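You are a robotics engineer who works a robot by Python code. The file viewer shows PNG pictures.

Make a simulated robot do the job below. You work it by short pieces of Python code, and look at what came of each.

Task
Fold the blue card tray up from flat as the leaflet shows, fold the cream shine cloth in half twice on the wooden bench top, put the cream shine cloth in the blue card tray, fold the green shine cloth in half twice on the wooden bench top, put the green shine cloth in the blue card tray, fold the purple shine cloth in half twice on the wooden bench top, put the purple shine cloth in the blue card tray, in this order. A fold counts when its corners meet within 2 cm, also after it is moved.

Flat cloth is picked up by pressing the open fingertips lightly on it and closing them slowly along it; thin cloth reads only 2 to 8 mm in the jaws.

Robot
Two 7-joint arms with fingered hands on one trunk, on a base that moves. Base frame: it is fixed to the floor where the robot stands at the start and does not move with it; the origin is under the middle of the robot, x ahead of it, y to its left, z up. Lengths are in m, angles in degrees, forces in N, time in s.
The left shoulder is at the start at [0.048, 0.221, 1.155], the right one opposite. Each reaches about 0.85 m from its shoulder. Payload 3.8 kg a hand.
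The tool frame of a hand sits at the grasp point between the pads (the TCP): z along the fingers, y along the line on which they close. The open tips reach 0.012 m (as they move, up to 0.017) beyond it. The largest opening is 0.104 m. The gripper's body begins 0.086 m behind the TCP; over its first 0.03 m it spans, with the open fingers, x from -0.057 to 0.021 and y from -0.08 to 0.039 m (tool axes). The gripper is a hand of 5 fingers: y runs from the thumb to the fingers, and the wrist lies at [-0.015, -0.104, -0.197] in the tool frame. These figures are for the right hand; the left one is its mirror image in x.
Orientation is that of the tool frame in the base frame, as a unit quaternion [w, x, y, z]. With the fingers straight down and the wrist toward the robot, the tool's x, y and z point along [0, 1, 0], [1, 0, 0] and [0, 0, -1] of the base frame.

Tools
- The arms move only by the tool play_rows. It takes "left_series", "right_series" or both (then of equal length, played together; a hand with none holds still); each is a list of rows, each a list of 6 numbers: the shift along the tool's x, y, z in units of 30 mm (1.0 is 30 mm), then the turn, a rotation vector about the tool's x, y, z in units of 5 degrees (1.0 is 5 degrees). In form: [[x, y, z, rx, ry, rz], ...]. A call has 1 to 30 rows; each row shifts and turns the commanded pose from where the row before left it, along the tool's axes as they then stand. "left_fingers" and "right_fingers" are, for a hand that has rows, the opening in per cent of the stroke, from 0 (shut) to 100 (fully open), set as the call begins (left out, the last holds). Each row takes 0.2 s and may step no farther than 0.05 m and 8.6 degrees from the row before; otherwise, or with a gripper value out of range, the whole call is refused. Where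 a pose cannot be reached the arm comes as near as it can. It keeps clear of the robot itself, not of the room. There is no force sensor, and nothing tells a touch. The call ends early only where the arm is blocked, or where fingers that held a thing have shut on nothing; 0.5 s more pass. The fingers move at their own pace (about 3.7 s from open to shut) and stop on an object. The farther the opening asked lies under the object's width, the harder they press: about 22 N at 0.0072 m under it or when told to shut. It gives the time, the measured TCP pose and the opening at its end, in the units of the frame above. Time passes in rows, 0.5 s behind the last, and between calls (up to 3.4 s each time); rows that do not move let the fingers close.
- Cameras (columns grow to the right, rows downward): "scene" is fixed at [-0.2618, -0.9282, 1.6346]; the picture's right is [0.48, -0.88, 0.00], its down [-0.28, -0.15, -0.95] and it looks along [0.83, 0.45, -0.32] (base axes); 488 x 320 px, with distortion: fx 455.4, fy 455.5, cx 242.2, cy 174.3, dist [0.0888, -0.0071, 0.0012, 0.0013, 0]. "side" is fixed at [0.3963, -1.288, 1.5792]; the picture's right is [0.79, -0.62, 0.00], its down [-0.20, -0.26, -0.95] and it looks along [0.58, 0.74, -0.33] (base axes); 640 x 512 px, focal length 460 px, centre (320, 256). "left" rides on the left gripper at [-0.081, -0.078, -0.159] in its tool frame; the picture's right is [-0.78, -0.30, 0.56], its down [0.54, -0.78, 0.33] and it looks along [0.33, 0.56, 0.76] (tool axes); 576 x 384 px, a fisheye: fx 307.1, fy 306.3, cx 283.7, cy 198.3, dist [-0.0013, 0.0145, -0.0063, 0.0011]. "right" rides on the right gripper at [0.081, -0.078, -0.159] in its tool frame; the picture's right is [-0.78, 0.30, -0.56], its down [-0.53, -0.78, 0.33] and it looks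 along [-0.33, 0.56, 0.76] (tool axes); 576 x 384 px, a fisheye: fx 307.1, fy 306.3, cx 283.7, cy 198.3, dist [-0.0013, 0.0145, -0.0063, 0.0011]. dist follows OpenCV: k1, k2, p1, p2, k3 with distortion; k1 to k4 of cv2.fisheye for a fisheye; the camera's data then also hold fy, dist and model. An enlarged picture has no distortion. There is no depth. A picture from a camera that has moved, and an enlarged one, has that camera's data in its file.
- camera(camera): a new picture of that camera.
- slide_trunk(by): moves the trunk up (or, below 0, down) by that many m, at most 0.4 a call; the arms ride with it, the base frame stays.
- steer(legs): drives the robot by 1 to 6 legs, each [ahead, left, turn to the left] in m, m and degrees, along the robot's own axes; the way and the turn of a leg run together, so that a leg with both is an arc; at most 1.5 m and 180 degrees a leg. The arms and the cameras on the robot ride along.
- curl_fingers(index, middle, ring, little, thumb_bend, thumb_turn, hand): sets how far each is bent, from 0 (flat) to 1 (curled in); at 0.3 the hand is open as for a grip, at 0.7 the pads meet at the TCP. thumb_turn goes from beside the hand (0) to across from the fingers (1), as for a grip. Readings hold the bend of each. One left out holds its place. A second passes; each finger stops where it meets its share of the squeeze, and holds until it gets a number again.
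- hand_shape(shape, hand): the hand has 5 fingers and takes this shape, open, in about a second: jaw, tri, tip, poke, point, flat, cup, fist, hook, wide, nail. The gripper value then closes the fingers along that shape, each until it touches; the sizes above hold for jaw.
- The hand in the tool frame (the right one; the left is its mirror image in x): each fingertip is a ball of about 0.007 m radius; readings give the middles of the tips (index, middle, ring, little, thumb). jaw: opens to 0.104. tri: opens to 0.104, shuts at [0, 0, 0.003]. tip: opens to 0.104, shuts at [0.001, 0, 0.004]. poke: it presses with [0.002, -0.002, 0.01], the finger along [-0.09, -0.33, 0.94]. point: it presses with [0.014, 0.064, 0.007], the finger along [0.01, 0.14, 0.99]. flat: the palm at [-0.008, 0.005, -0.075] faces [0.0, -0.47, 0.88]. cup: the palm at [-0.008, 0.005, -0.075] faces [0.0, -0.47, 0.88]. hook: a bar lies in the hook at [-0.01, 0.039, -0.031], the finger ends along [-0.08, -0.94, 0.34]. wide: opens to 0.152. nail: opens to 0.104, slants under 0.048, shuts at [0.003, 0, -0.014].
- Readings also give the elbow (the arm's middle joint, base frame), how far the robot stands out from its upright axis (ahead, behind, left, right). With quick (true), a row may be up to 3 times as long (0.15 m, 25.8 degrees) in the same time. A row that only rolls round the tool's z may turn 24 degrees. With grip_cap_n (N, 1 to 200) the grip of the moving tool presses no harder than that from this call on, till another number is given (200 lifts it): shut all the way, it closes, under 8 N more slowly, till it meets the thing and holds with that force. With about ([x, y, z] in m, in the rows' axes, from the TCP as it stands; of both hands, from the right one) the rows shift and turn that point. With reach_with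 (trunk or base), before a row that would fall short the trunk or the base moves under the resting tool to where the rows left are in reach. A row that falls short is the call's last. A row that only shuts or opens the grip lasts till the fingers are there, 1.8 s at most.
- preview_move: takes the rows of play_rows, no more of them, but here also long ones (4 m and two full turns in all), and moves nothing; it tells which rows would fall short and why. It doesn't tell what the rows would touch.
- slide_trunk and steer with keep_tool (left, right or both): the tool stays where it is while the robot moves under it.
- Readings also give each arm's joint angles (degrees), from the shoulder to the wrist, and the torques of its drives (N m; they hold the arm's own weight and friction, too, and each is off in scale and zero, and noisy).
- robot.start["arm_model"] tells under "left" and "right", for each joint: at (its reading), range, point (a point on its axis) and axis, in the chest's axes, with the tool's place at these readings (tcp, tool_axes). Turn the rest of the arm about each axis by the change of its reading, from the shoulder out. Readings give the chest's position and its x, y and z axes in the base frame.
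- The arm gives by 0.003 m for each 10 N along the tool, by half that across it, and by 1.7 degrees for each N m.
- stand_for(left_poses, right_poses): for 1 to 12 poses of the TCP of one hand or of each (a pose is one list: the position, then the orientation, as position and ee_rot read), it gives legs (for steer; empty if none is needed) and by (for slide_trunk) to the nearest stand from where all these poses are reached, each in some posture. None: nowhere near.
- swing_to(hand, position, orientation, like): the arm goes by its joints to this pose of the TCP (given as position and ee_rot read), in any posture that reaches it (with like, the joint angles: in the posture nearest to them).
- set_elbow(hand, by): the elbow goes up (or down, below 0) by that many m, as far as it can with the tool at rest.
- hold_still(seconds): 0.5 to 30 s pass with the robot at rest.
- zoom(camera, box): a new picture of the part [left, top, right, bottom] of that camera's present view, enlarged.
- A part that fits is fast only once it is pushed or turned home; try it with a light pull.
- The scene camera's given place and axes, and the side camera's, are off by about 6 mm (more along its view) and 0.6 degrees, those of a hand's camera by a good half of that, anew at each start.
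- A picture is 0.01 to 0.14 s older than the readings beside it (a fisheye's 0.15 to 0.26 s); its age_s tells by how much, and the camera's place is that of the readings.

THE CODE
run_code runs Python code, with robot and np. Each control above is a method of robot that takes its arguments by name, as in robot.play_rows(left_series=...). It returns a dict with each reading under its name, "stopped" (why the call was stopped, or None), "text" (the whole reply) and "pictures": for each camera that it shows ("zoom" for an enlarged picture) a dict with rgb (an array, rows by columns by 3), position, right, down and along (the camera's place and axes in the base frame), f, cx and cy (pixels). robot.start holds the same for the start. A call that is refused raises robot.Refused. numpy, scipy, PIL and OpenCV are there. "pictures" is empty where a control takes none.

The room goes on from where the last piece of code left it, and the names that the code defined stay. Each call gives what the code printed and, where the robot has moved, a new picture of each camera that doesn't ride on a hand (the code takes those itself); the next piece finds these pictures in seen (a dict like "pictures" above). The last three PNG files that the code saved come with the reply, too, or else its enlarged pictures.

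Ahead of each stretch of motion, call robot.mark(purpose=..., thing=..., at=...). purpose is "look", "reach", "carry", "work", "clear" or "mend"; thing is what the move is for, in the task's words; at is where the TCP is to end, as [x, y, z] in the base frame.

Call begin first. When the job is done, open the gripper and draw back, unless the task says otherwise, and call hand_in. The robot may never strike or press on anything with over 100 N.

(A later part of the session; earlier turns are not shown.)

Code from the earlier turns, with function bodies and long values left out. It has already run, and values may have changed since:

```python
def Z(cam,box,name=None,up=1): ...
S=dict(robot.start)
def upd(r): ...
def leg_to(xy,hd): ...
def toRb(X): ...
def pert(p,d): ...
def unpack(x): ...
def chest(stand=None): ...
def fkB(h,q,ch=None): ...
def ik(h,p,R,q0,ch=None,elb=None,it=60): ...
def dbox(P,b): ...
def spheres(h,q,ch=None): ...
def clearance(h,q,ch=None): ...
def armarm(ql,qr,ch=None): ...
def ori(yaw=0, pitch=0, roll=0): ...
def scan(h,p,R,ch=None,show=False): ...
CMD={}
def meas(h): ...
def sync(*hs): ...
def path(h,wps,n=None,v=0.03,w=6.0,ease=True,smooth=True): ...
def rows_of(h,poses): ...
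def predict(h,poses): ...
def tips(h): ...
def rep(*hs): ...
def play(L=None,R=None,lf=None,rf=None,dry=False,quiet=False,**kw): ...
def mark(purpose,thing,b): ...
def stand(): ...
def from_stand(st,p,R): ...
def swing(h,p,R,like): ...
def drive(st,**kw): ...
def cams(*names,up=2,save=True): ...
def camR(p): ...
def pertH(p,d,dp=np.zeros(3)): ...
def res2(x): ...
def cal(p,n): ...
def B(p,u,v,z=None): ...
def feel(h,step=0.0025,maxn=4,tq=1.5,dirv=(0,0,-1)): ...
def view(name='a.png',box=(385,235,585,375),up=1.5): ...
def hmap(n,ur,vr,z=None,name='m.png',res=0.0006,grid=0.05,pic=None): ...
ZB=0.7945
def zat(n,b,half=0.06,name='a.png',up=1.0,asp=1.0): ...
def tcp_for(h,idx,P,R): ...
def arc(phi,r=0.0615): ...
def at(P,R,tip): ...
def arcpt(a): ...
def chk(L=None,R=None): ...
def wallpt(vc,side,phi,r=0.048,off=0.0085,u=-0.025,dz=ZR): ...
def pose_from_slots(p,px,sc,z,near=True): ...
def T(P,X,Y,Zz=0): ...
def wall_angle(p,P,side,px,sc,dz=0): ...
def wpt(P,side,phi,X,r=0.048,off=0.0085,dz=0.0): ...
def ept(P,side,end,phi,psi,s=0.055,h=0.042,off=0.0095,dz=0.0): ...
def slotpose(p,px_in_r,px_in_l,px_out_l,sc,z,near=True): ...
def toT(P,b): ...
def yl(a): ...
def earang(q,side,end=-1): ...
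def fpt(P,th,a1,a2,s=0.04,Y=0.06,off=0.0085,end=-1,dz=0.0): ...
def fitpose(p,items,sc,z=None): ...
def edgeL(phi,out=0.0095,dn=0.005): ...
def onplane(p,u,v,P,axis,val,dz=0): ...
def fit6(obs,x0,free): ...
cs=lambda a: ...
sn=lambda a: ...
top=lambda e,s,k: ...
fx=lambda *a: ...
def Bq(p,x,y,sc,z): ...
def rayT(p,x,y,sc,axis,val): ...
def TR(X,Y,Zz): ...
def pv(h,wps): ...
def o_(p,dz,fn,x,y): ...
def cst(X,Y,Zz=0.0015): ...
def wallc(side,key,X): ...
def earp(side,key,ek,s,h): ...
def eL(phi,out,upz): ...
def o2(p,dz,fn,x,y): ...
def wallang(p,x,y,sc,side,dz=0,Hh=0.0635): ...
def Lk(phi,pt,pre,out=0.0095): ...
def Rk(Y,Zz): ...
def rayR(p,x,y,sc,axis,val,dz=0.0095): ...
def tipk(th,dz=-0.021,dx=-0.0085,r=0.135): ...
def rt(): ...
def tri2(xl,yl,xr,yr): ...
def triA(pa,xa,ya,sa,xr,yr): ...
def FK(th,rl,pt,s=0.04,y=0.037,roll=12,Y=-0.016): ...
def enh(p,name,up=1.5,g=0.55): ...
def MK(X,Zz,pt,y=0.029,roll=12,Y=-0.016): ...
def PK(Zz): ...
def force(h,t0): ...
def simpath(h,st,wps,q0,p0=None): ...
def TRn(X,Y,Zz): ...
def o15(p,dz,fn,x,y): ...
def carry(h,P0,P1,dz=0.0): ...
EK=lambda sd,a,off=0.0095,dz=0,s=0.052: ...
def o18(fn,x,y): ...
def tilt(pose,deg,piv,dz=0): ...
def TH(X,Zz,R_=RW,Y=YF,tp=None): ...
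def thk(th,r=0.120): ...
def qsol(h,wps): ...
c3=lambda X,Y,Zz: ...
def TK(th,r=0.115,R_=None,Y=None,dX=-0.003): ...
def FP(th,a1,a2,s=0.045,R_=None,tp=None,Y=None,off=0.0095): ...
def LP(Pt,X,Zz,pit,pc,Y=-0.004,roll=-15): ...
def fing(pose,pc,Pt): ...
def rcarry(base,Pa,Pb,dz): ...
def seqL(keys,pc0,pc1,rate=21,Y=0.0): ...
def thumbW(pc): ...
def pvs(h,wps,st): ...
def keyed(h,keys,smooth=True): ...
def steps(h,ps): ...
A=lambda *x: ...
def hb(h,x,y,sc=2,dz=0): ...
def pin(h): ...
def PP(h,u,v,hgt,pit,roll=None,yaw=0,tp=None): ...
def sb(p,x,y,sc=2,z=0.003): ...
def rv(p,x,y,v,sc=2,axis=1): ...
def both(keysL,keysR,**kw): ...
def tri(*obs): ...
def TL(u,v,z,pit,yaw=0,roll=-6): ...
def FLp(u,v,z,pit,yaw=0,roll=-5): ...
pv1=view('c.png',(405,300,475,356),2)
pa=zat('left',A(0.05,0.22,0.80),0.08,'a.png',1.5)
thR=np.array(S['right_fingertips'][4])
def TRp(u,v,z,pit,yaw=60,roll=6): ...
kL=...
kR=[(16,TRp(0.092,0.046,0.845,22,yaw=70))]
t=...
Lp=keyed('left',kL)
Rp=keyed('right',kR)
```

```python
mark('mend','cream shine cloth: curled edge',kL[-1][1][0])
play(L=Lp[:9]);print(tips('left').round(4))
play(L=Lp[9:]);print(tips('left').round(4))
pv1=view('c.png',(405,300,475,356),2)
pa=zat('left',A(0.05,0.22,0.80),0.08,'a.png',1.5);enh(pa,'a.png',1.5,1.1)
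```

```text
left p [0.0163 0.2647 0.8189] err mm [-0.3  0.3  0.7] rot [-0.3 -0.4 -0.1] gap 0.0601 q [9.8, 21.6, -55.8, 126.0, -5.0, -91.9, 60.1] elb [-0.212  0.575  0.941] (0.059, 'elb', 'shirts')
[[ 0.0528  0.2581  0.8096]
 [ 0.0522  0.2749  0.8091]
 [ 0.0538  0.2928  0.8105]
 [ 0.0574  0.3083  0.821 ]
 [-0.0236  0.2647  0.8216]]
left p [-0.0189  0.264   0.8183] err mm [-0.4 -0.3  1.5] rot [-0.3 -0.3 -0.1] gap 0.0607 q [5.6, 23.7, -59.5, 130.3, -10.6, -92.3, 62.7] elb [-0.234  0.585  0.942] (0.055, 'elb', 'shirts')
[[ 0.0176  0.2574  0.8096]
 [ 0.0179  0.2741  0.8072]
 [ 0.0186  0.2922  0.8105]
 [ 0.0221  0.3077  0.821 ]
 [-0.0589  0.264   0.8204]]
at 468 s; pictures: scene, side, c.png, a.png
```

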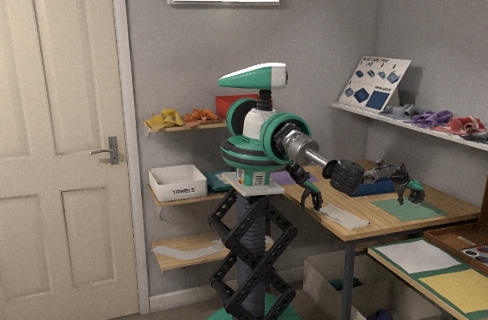

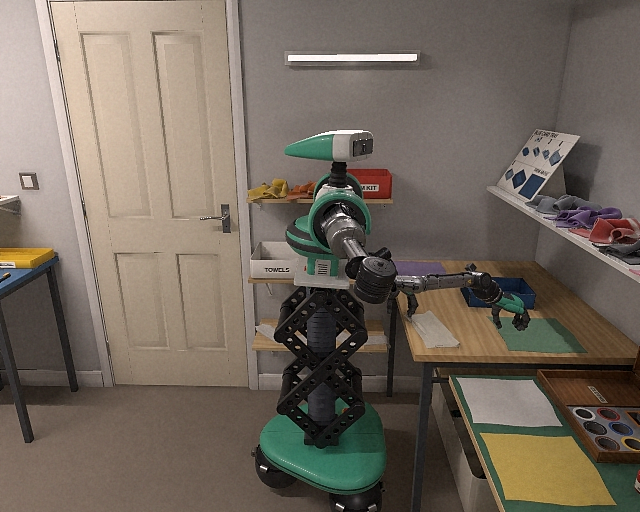

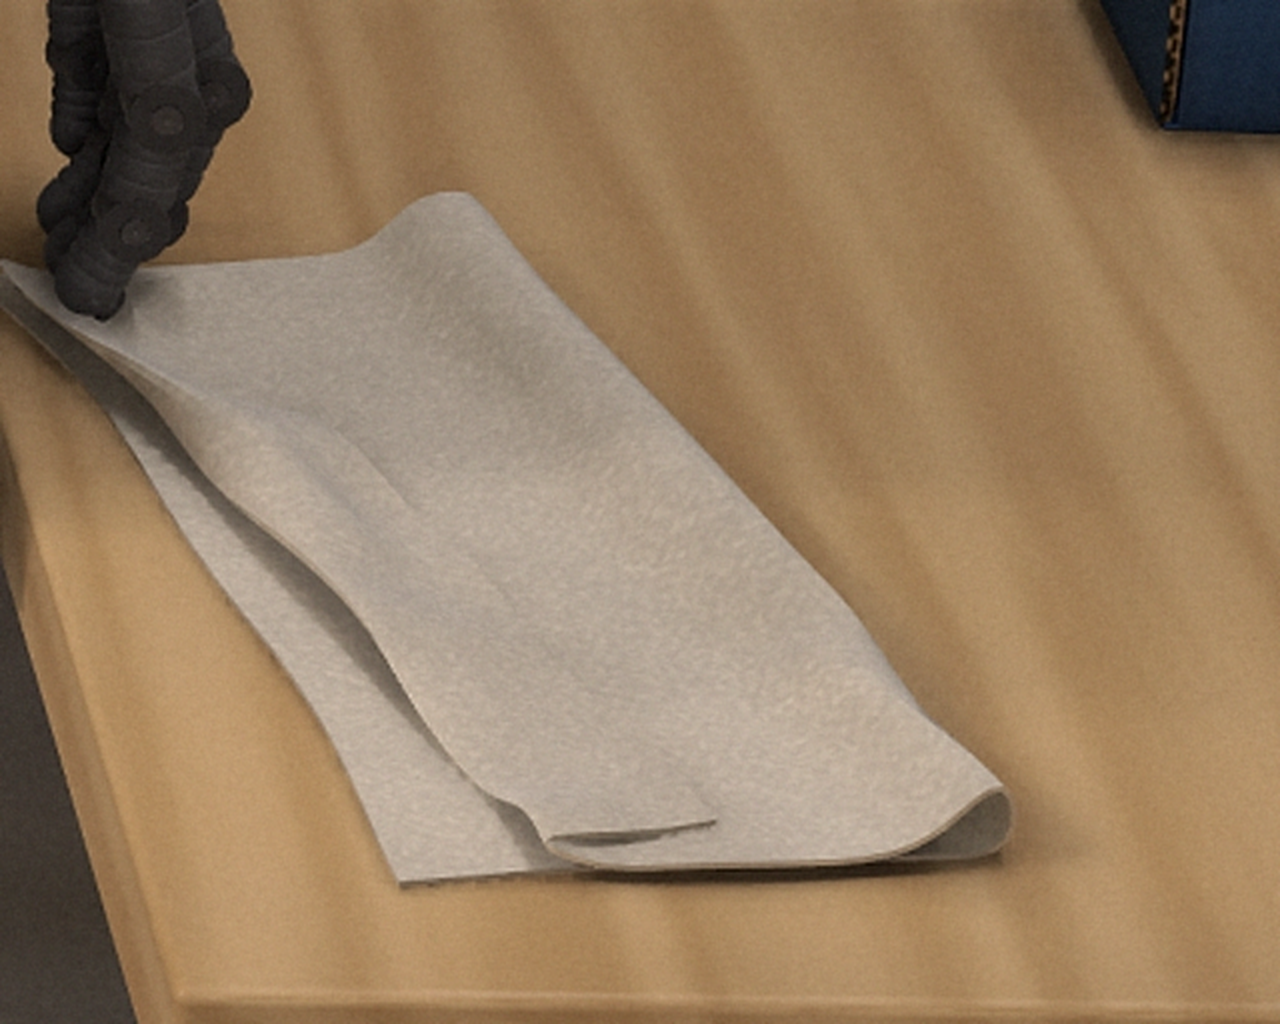

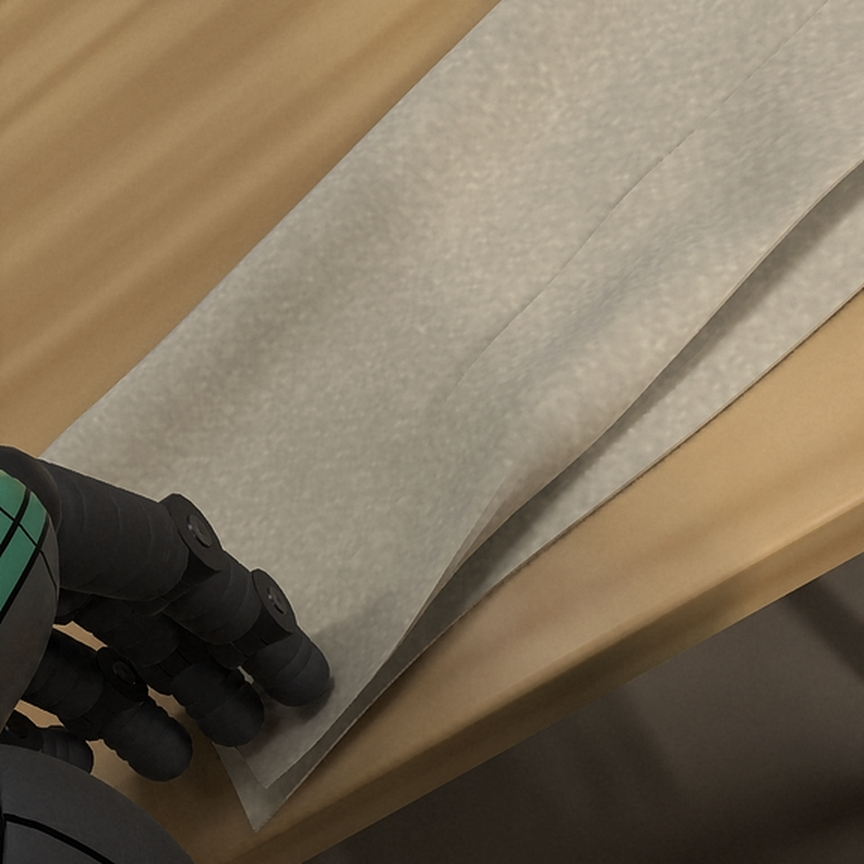

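```python
pa=zat('left',A(0.015,0.262,0.80),0.035,'a.png',2);enh(pa,'a.png',2,0.9)
pb=zat('left',A(0.03,0.20,0.80),0.04,'b.png',2);enh(pb,'b.png',2,0.9)
pv2=view('c.png',(400,305,435,333),1.5);enh(pv2,'c.png',1.5,1.0)
```

```text
at 468 s; pictures: a.png, b.png, c.png
```

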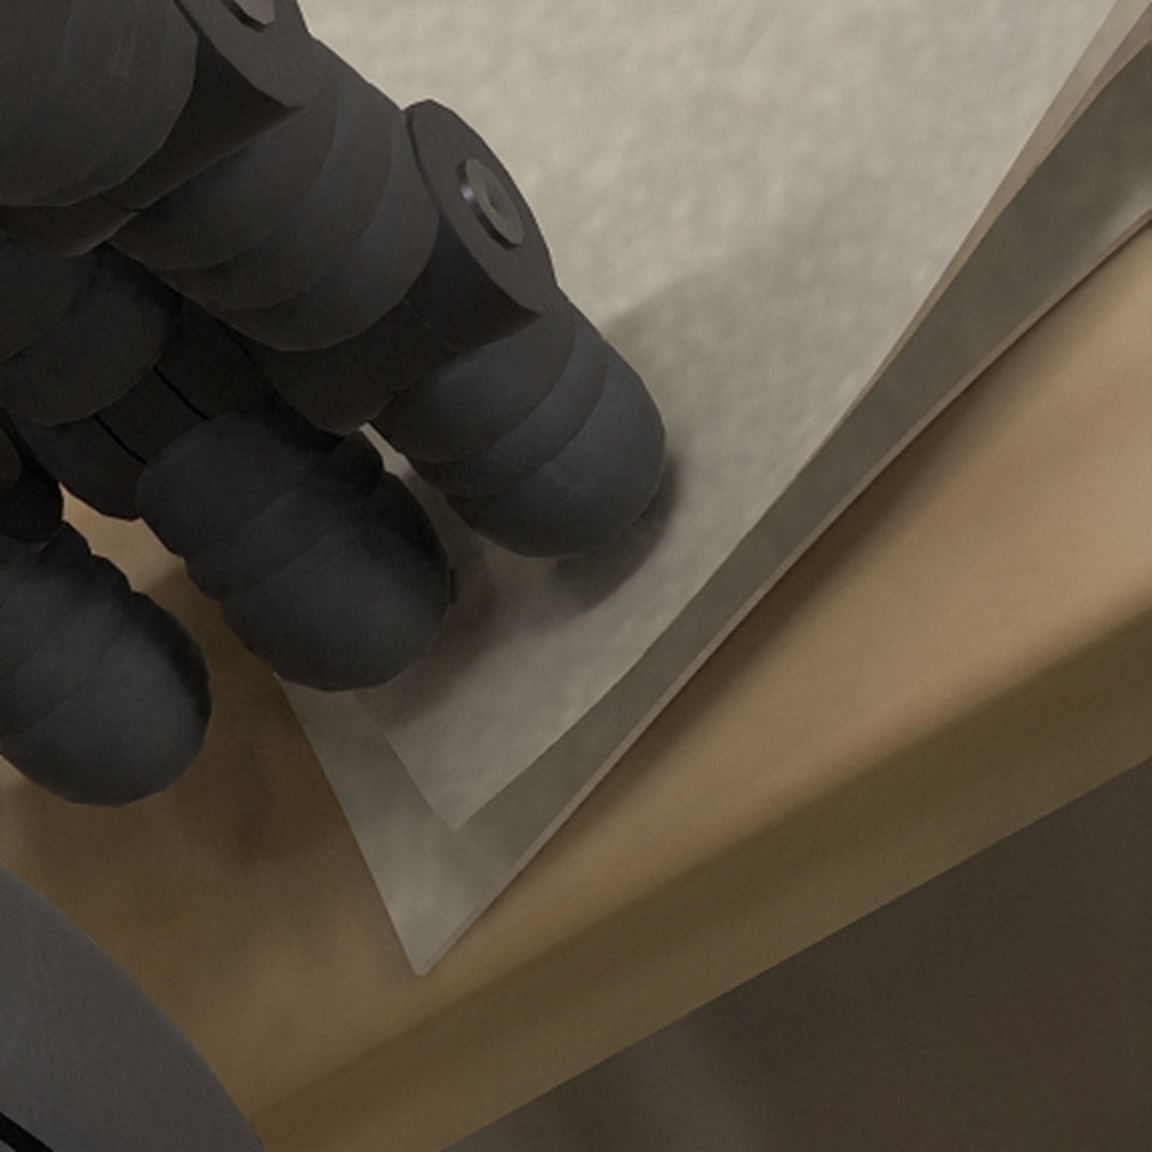

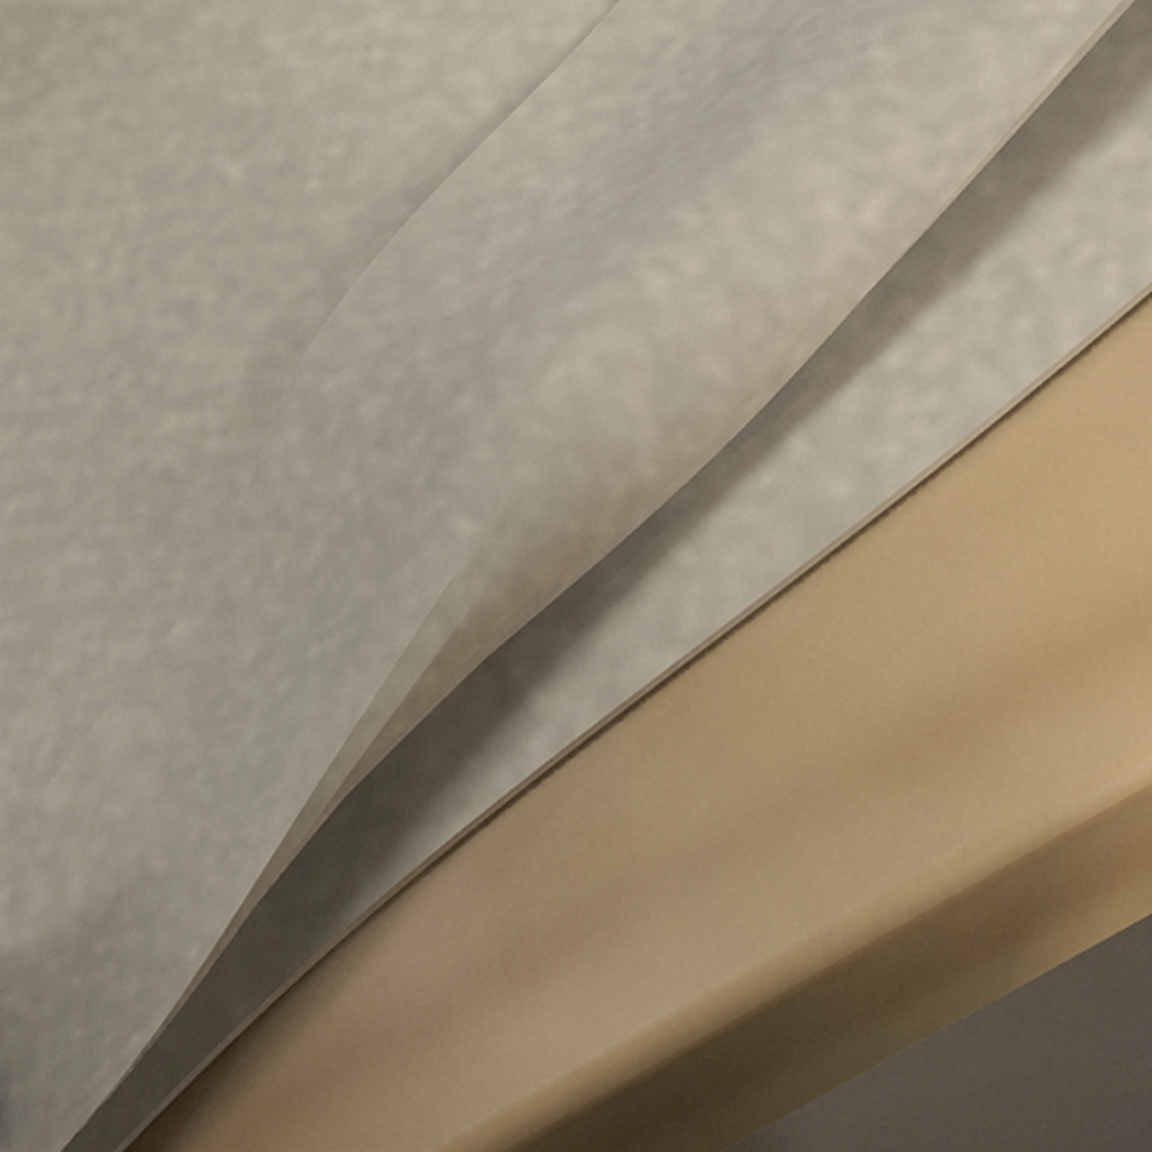

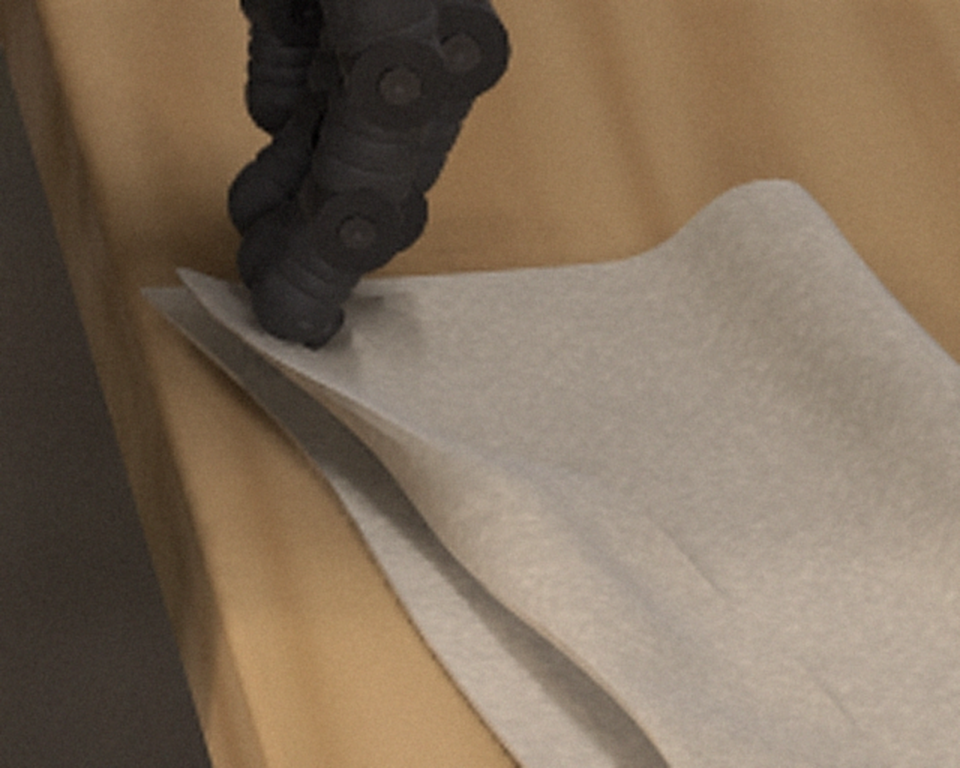

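```python
a=sb(pv2,141,290,1.5,0.002);b=sb(pv2,640,258,1.5,0.004);print(a,b)
for v_ in (0.290,):
    print([rv(pv2,x,y,vv,1.5).round(4).tolist() for x,y,vv in [(177,268,0.281),(690,228,0.293),(745,185,0.294),(785,181,0.295),(815,205,0.295)]])
print(B(pa,423/2,975/2,ZB+.003).round(4),B(pa,457/2,828/2,ZB+.008).round(4))
for x,y in[(620,0),(440,185),(305,355)]: print('flap edge',B(pb,x/2,y/2,ZB+.008).round(4))
for x,y in[(1130,0),(750,420),(480,665),(170,1030)]: print('fold',B(pb,x/2,y/2,ZB+.010).round(4))
for x,y in[(1150,290),(700,650),(130,1150)]: print('bottom edge',B(pb,x/2,y/2,ZB+.003).round(4))
pv1=view('c.png',(400,300,470,356),2)
print(sb(pv1,490,883),sb(pv1,1105,830,z=0.008))
```

```text
[-0.0014  0.2864  0.7965] [0.0789 0.2962 0.7985]
[[0.0032, 0.281, 0.8031], [0.0857, 0.293, 0.8054], [0.094, 0.294, 0.8126], [0.1005, 0.295, 0.8129], [0.1055, 0.295, 0.8088]]
[-0.0027  0.2822  0.7975] [0.0026 0.2746 0.8025]
flap edge [0.07   0.1714 0.8025]
flap edge [0.0647 0.1899 0.8025]
flap edge [0.0582 0.2052 0.8025]
fold [0.0442 0.1443 0.8045]
fold [0.0314 0.1806 0.8045]
fold [0.0258 0.2053 0.8045]
fold [0.0133 0.2376 0.8045]
bottom edge [0.0275 0.1531 0.7975]
bottom edge [0.0212 0.1916 0.7975]
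bottom edge [0.0096 0.2458 0.7975]
[0.0432 0.0399 0.7975] [0.1561 0.0537 0.8025]
at 468 s; pictures: c.png
```

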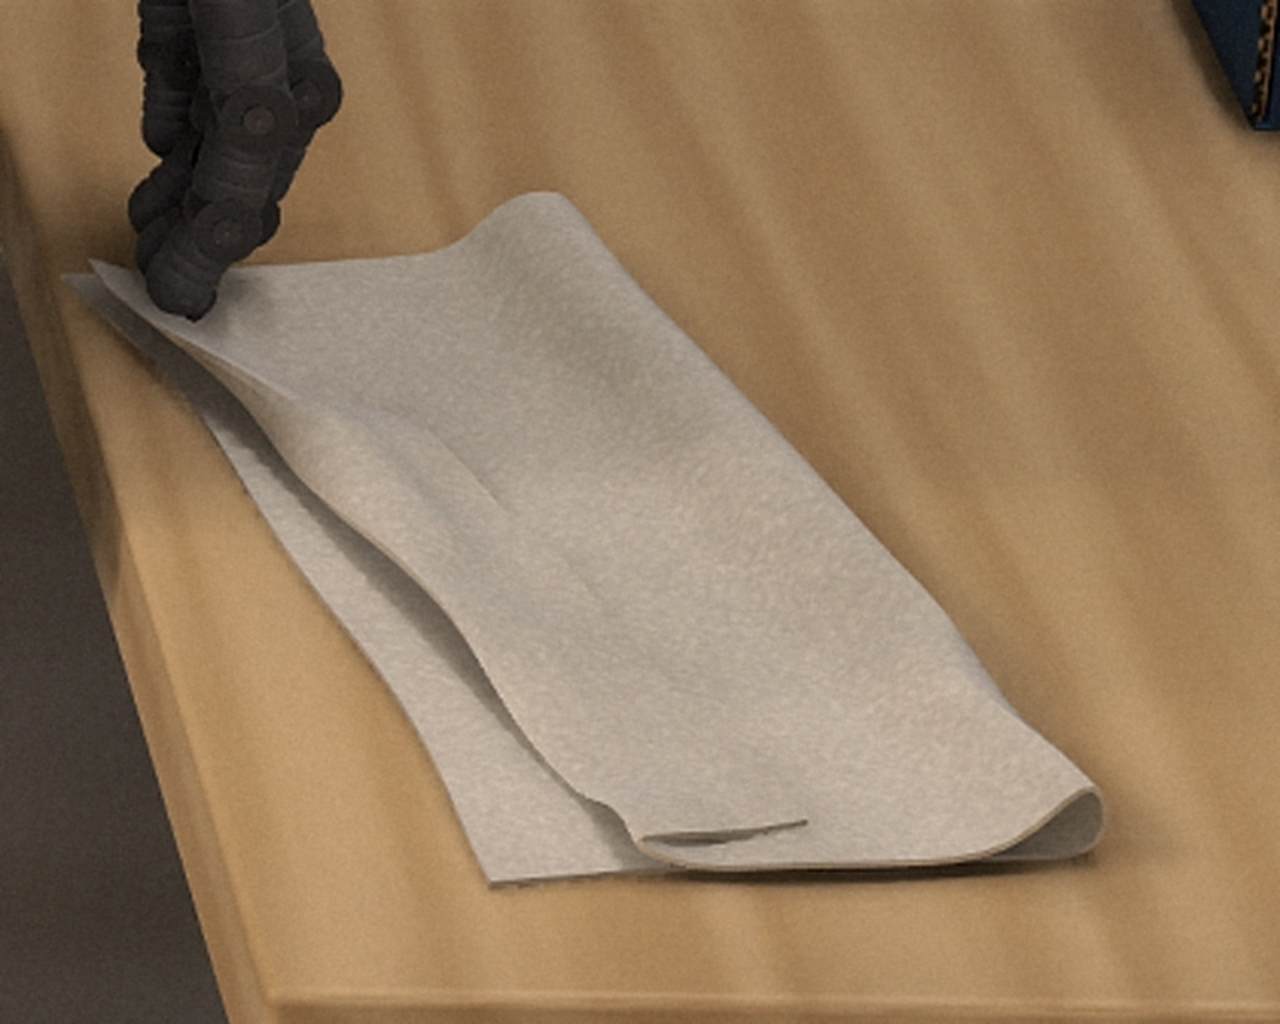

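```python
kL=[(7,FLp(0.056,0.266,0.8078,-9)),(10,FLp(0.060,0.258,0.826,-6)),(17,FLp(0.110,0.175,0.835,-2))]
both(kL,None)
pv1=view('c.png',(400,300,470,356),2)
pa=hmap('left',(0.0,0.18),(0.0,0.32),z=ZB+0.006,name='m.png',res=0.0003,grid=0.02)
```

```text
(np.float64(0.0185), np.float64(1.3))
 chk left err 0.0001 (0.055, 'elb', 'shirts') [ 20.   4. -61. 109. -13. -92.  61.] [-0.162  0.488  0.94 ]
 armarm (0.14, 'cam', 'cam')
left p [0.0722 0.1727 0.8412] err mm [-0.4 -0.6  0.7] rot [-0.2 -0.1 -0.2] gap 0.0607 q [20.0, 4.7, -61.2, 109.7, -12.3, -91.8, 61.3] elb [-0.161  0.49   0.941] (0.095, 'palm2', 'bench')
at 472 s; pictures: scene, side, c.png, m.png
```

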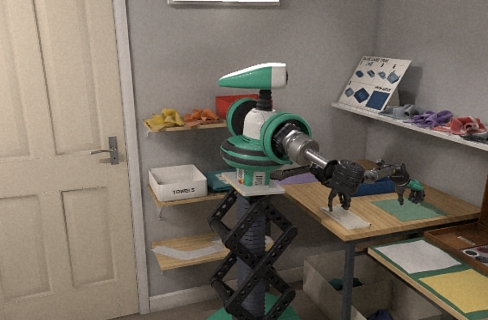

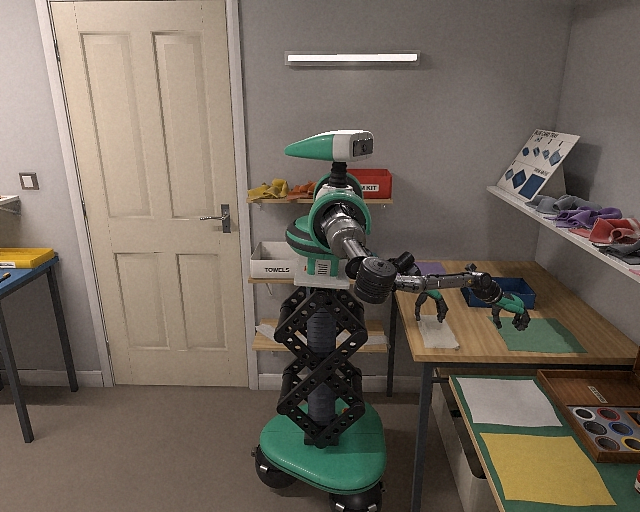

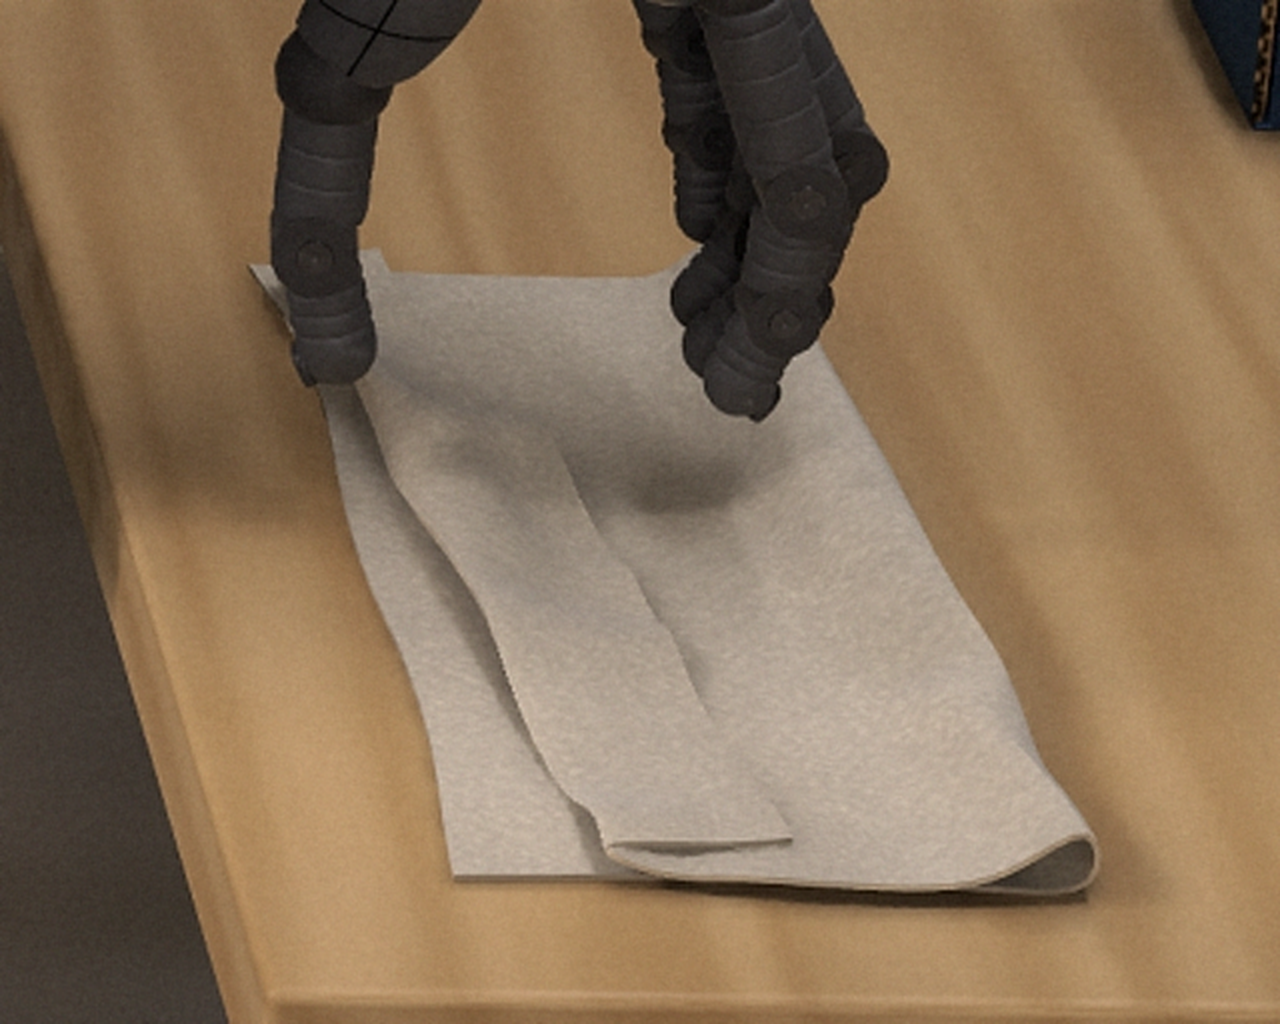

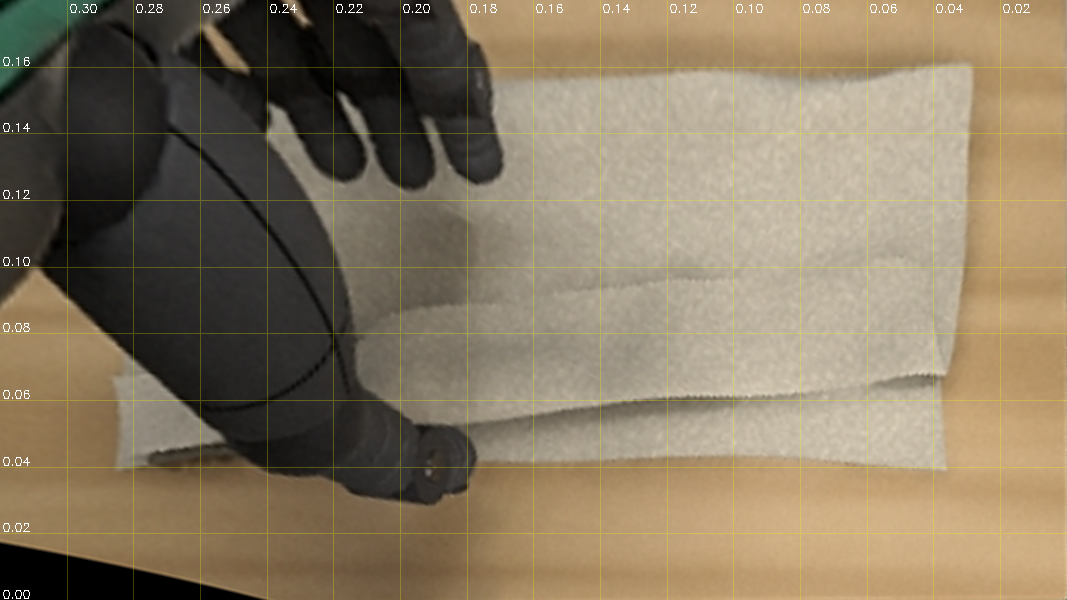

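```python
def thumbJ(span): return np.array([0,-span/2-0.001,0.0033])
def TLs(u,v,z,pit,span,yaw=0,roll=-5): return at(A(u,v,z),ori(yaw,pit,roll),thumbJ(span))
kL=[(4,TLs(0.046,0.160,0.817,2,0.061)),(7,TLs(0.046,0.160,0.8045,2,0.061))]
mark('mend','cream shine cloth: line up the layers',kL[-1][1][0]);both(kL,None,lf=30)
print(tips('left').round(4),S['left_bend'])
b0=S['left_bend']
pv0=view('a.png',(400,300,470,356),1.5)
```

```text
(np.float64(0.007), np.float64(1.3))
 chk left err 0.0001 (0.063, 'palm2', 'bench') [ 19.   5. -65. 104. -17. -85.  66.] [-0.166  0.488  0.939]
 armarm (0.143, 'cam', 'cam')
left p [0.0769 0.1596 0.8119] err mm [-0.5 -0.7  3. ] rot [-0.3  0.  -0.2] gap 0.0449 q [19.1, 4.4, -64.2, 104.2, -17.4, -85.1, 65.1] elb [-0.167  0.488  0.939] (0.066, 'palm2', 'bench')
[[0.1072 0.1531 0.8099]
 [0.1068 0.1703 0.8081]
 [0.1068 0.186  0.8105]
 [0.1087 0.2026 0.8214]
 [0.0468 0.1607 0.808 ]] [0.52, 0.52, 0.52, 0.52, 0.53, 1.0]
at 474 s; pictures: scene, side, a.png
```

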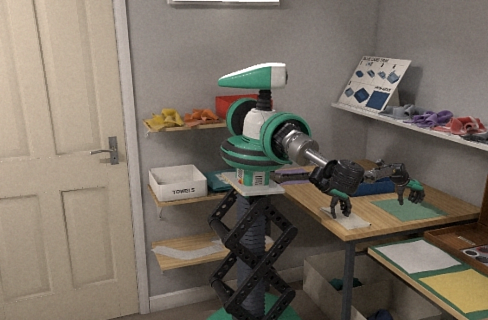

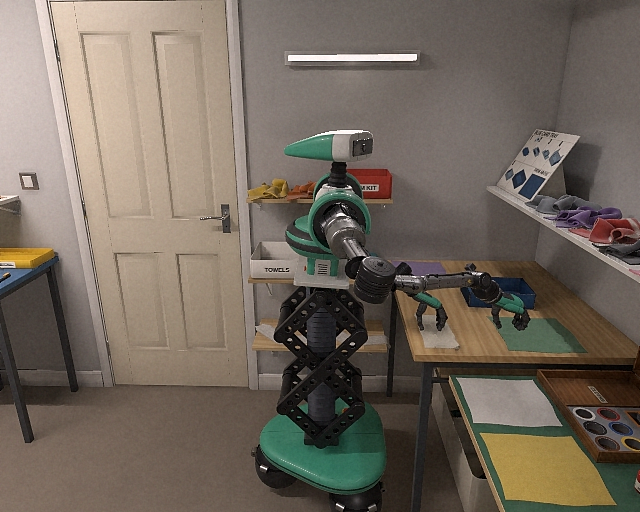

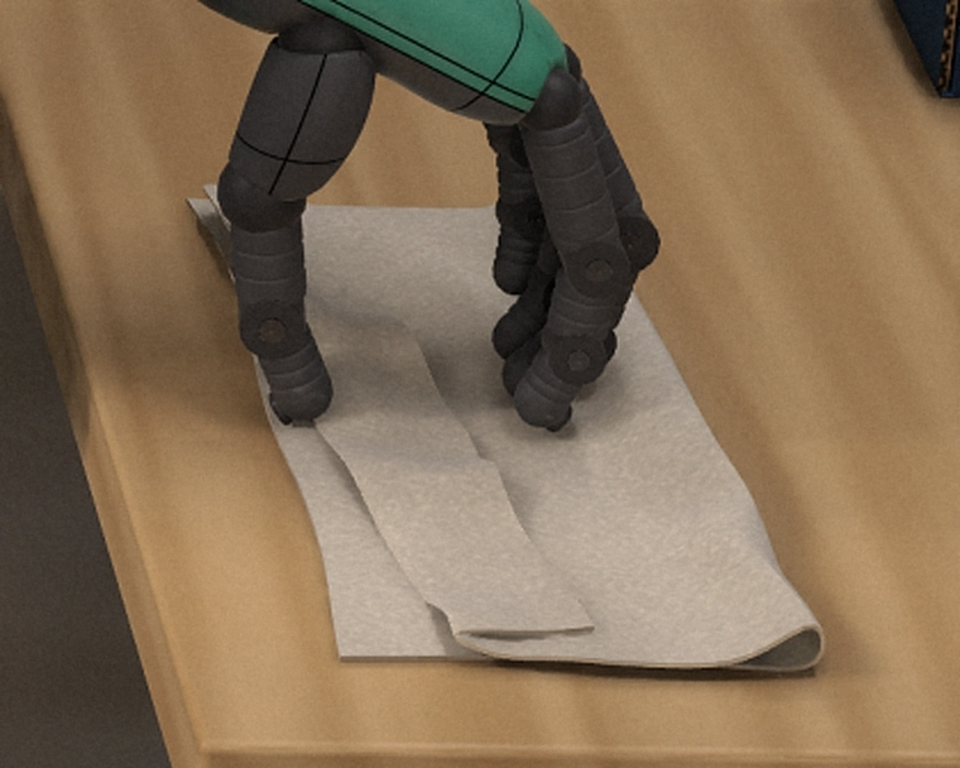

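```python
r=upd(robot.curl_fingers(index=0.41,middle=0.41,ring=0.41,little=0.41,hand='left'));print(r['stopped']);rep()
print(tips('left').round(4),S['left_bend'])
pv1=view('a.png',(400,300,470,356),1.5)
pa=hmap('left',(0.0,0.18),(0.0,0.32),z=ZB+0.006,name='m.png',res=0.0003,grid=0.02)
```

```text
None
left p [0.077  0.1596 0.8117] err mm [-0.4 -0.7  2.8] rot [-0.3  0.  -0.2] gap 0.0607 q [19.1, 4.4, -64.1, 104.2, -17.3, -85.1, 65.1] elb [-0.167  0.488  0.939] (0.066, 'palm2', 'bench')
right p [ 0.2677 -0.0197  0.9301] err mm [-2.3  0.3  0.1] rot [ 0.2  0.  -0.1] gap 0.0333 q [44.6, 72.0, -52.5, 104.4, 59.8, -36.5, 35.2] elb [-0.16  -0.222  1.144] (0.187, 'palm2', 'bench')
[[0.1219 0.1533 0.8097]
 [0.1217 0.1699 0.8078]
 [0.1215 0.1876 0.8095]
 [0.123  0.2026 0.8237]
 [0.0476 0.1603 0.8073]] [0.41, 0.41, 0.41, 0.42, 0.51, 1.0]
at 475 s; pictures: scene, side, a.png, m.png
```

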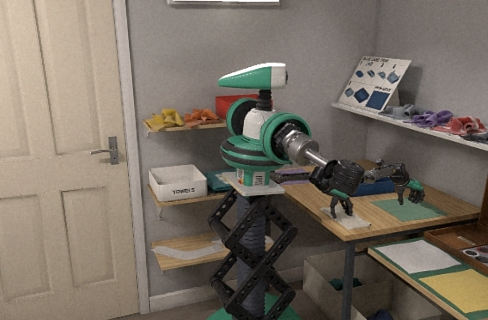

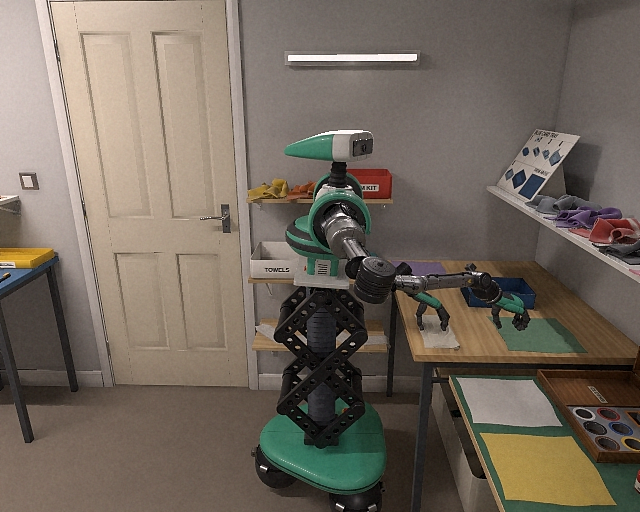

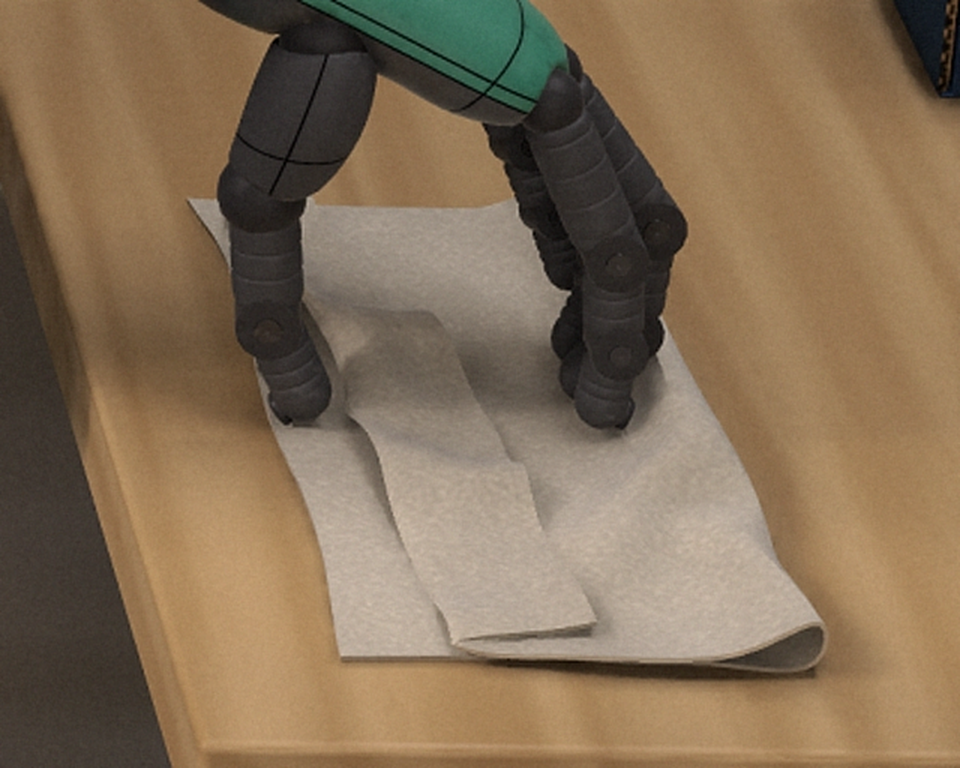

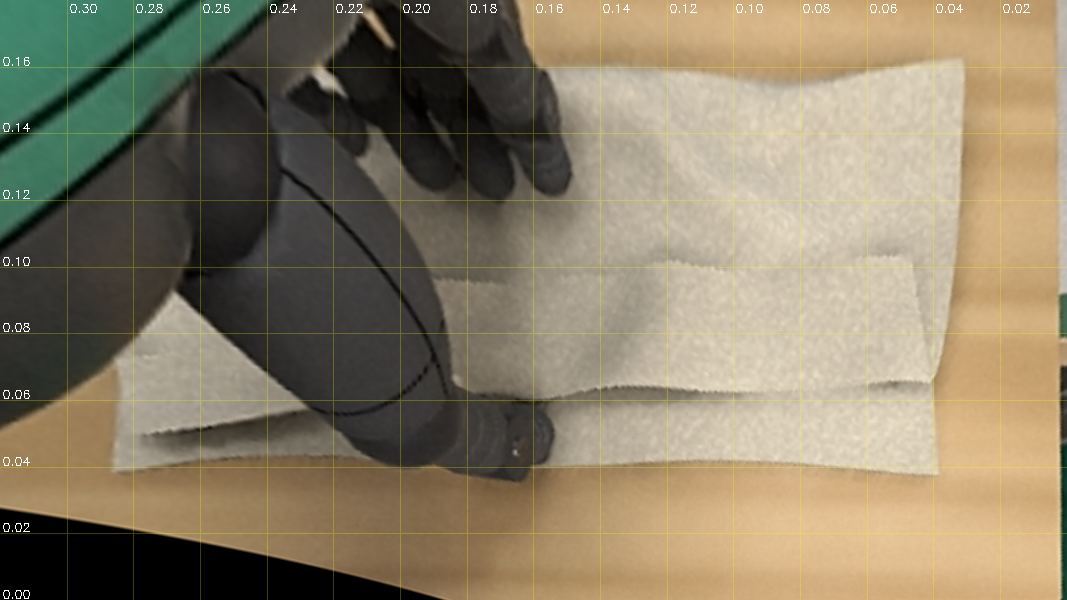

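```python
def TRs(u,v,z,pit,span,yaw=0,roll=5): return at(A(u,v,z),ori(yaw,pit,roll),np.array([0,-span/2-0.001,0.0025]))
p0,R0_=CMD['left']
kL=[(2,(p0+[0,0.002,0.016],R0_)),(5,(p0+[-0.004,0.04,0.03],R0_)),(12,TLs(0.045,0.266,0.826,2,0.047,roll=-7)),(14,TLs(0.045,0.266,0.813,2,0.047,roll=-6)),(17,TLs(0.045,0.266,0.8042,2,0.047,roll=-6))]
kR=[(12,TRs(0.054,0.053,0.836,3,0.061,roll=7)),(14,TRs(0.053,0.054,0.821,3,0.061,roll=6)),(17,TRs(0.053,0.054,0.8115,3,0.061,roll=6))]
t=robot.preview_move(left_series=rows_of('left',[k[1] for k in kL[2:]]),right_series=rows_of('right',[k[1] for k in kR]))['text'];print(t[:150])
Lp=keyed('left',kL);Rp=keyed('right',kR);print(steps('right',Rp))
if chk(L=Lp,R=Rp) and t.startswith('every'):
    mark('mend','cream shine cloth: line up the layers',kL[-1][1][0])
    play(L=Lp[:3],R=Rp[:3]);play(L=Lp[3:],R=Rp[3:],lf=21,rf=44)
    print(tips('left').round(4),S['left_bend'],tips('right').round(4),S['right_bend'])
    hp=cams('left','right',up=1.5)
```

```text
every row is in reach
left fingertips at the last pose, as now bent (base frame): [[1.706, -0.34, 0.807], [1.717, -0.328, 0.805], [1.729, -0.315, 0.80
(np.float64(0.0234), np.float64(1.1))
 chk left err 0.0001 (0.057, 'elb', 'shirts') [ 12.  24. -57. 121. -12. -80.  63.] [-0.201  0.585  0.946]
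 chk right err 0.0 (0.069, 'palm2', 'bench') [ 22.  77. -61. 132.   9. -50.  83.] [-0.205 -0.229  1.135]
 armarm (0.032, 'cam', 'cam')
left p [0.0758 0.1704 0.8318] err mm [-0.7 -0.1  0.6] rot [-0.3 -0.2 -0.2] gap 0.0614 q [19.0, 5.6, -63.1, 108.7, -16.7, -88.0, 63.3] elb [-0.167  0.494  0.939] (0.086, 'palm2', 'bench')
right p [ 0.2212 -0.0015  0.9152] err mm [-1.4  0.3  0.1] rot [-0.2 -0.2  0.1] gap 0.0333 q [38.9, 77.1, -52.3, 115.1, 48.6, -37.4, 49.3] elb [-0.182 -0.23   1.157] (0.169, 'palm2', 'bench')
left p [0.0692 0.2657 0.8119] err mm [-0.1 -0.6  3.6] rot [-0.5 -0.4 -0.2] gap 0.0314 q [12.6, 24.1, -57.3, 121.3, -11.4, -80.2, 63.5] elb [-0.199  0.588  0.948] (0.057, 'elb', 'shirts')
right p [0.0827 0.0545 0.8181] err mm [-1.7  0.8  2.5] rot [ 0.2 -0.1  0.1] gap 0.0439 q [20.6, 76.7, -59.3, 132.4, 8.7, -50.4, 82.3] elb [-0.206 -0.23   1.135] (0.071, 'palm2', 'bench')
[[0.0923 0.259  0.8091]
 [0.0924 0.2759 0.8078]
 [0.0935 0.2923 0.8081]
 [0.0944 0.3089 0.8204]
 [0.0471 0.2652 0.808 ]] [0.58, 0.58, 0.57, 0.58, 0.58, 1.0] [[0.1127 0.0613 0.8163]
 [0.1123 0.0443 0.8144]
 [0.1128 0.0274 0.8171]
 [0.1141 0.0105 0.828 ]
 [0.053  0.0546 0.8138]] [0.52, 0.53, 0.53, 0.53, 0.55, 1.0]
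at 479 s; pictures: scene, side, h.png
```

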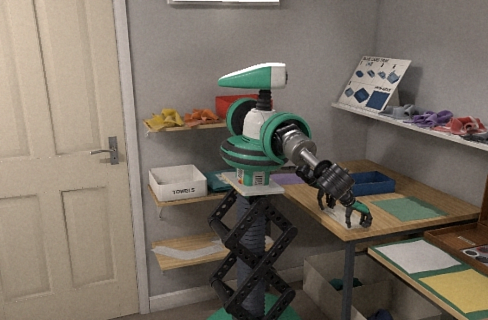

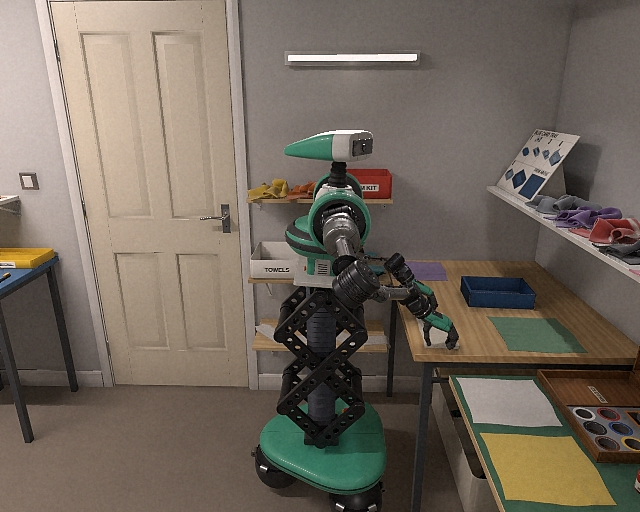

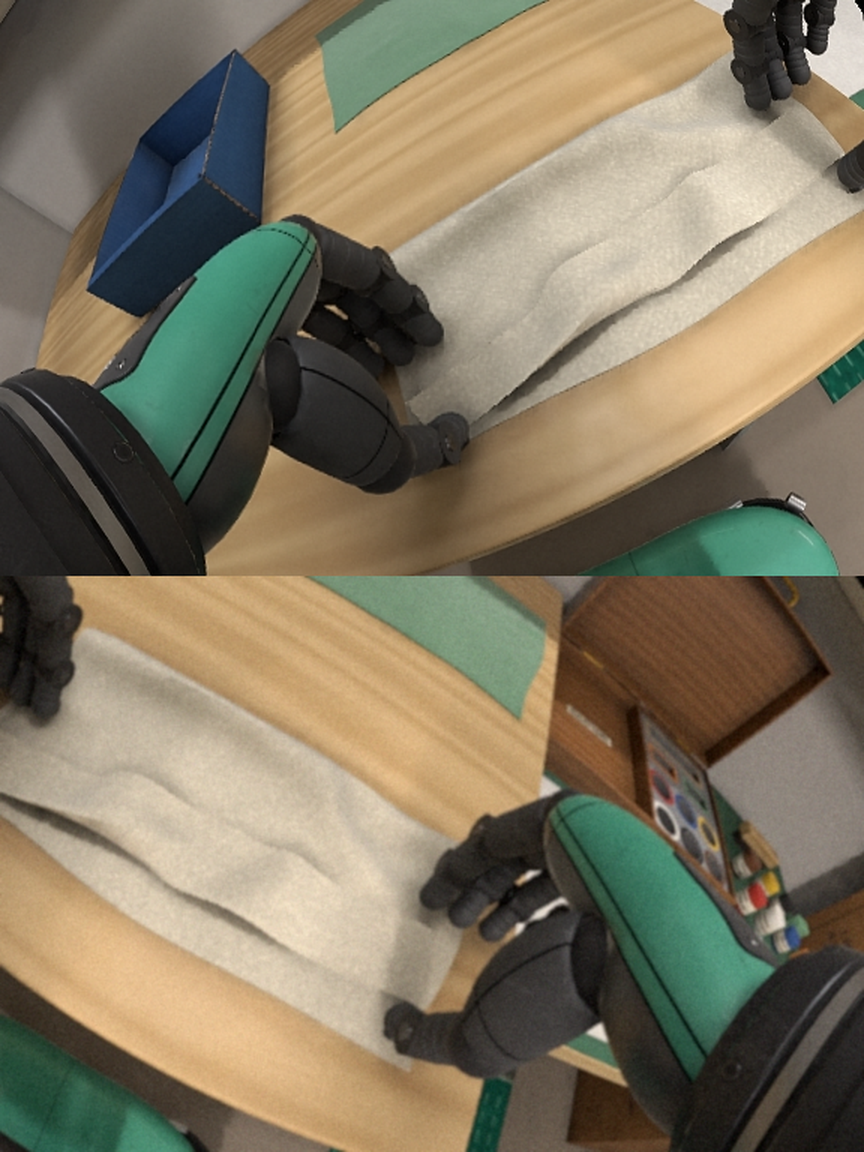

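```python
pa=zat('left',A(0.055,0.262,0.80),0.04,'a.png',1.5);enh(pa,'a.png',1.5,0.9)
Z('scene',[305,190,345,220],'b.png',1.5)
pv1=view('c.png',(410,325,470,365),1.5)
```

```text
at 479 s; pictures: a.png, b.png, c.png
```

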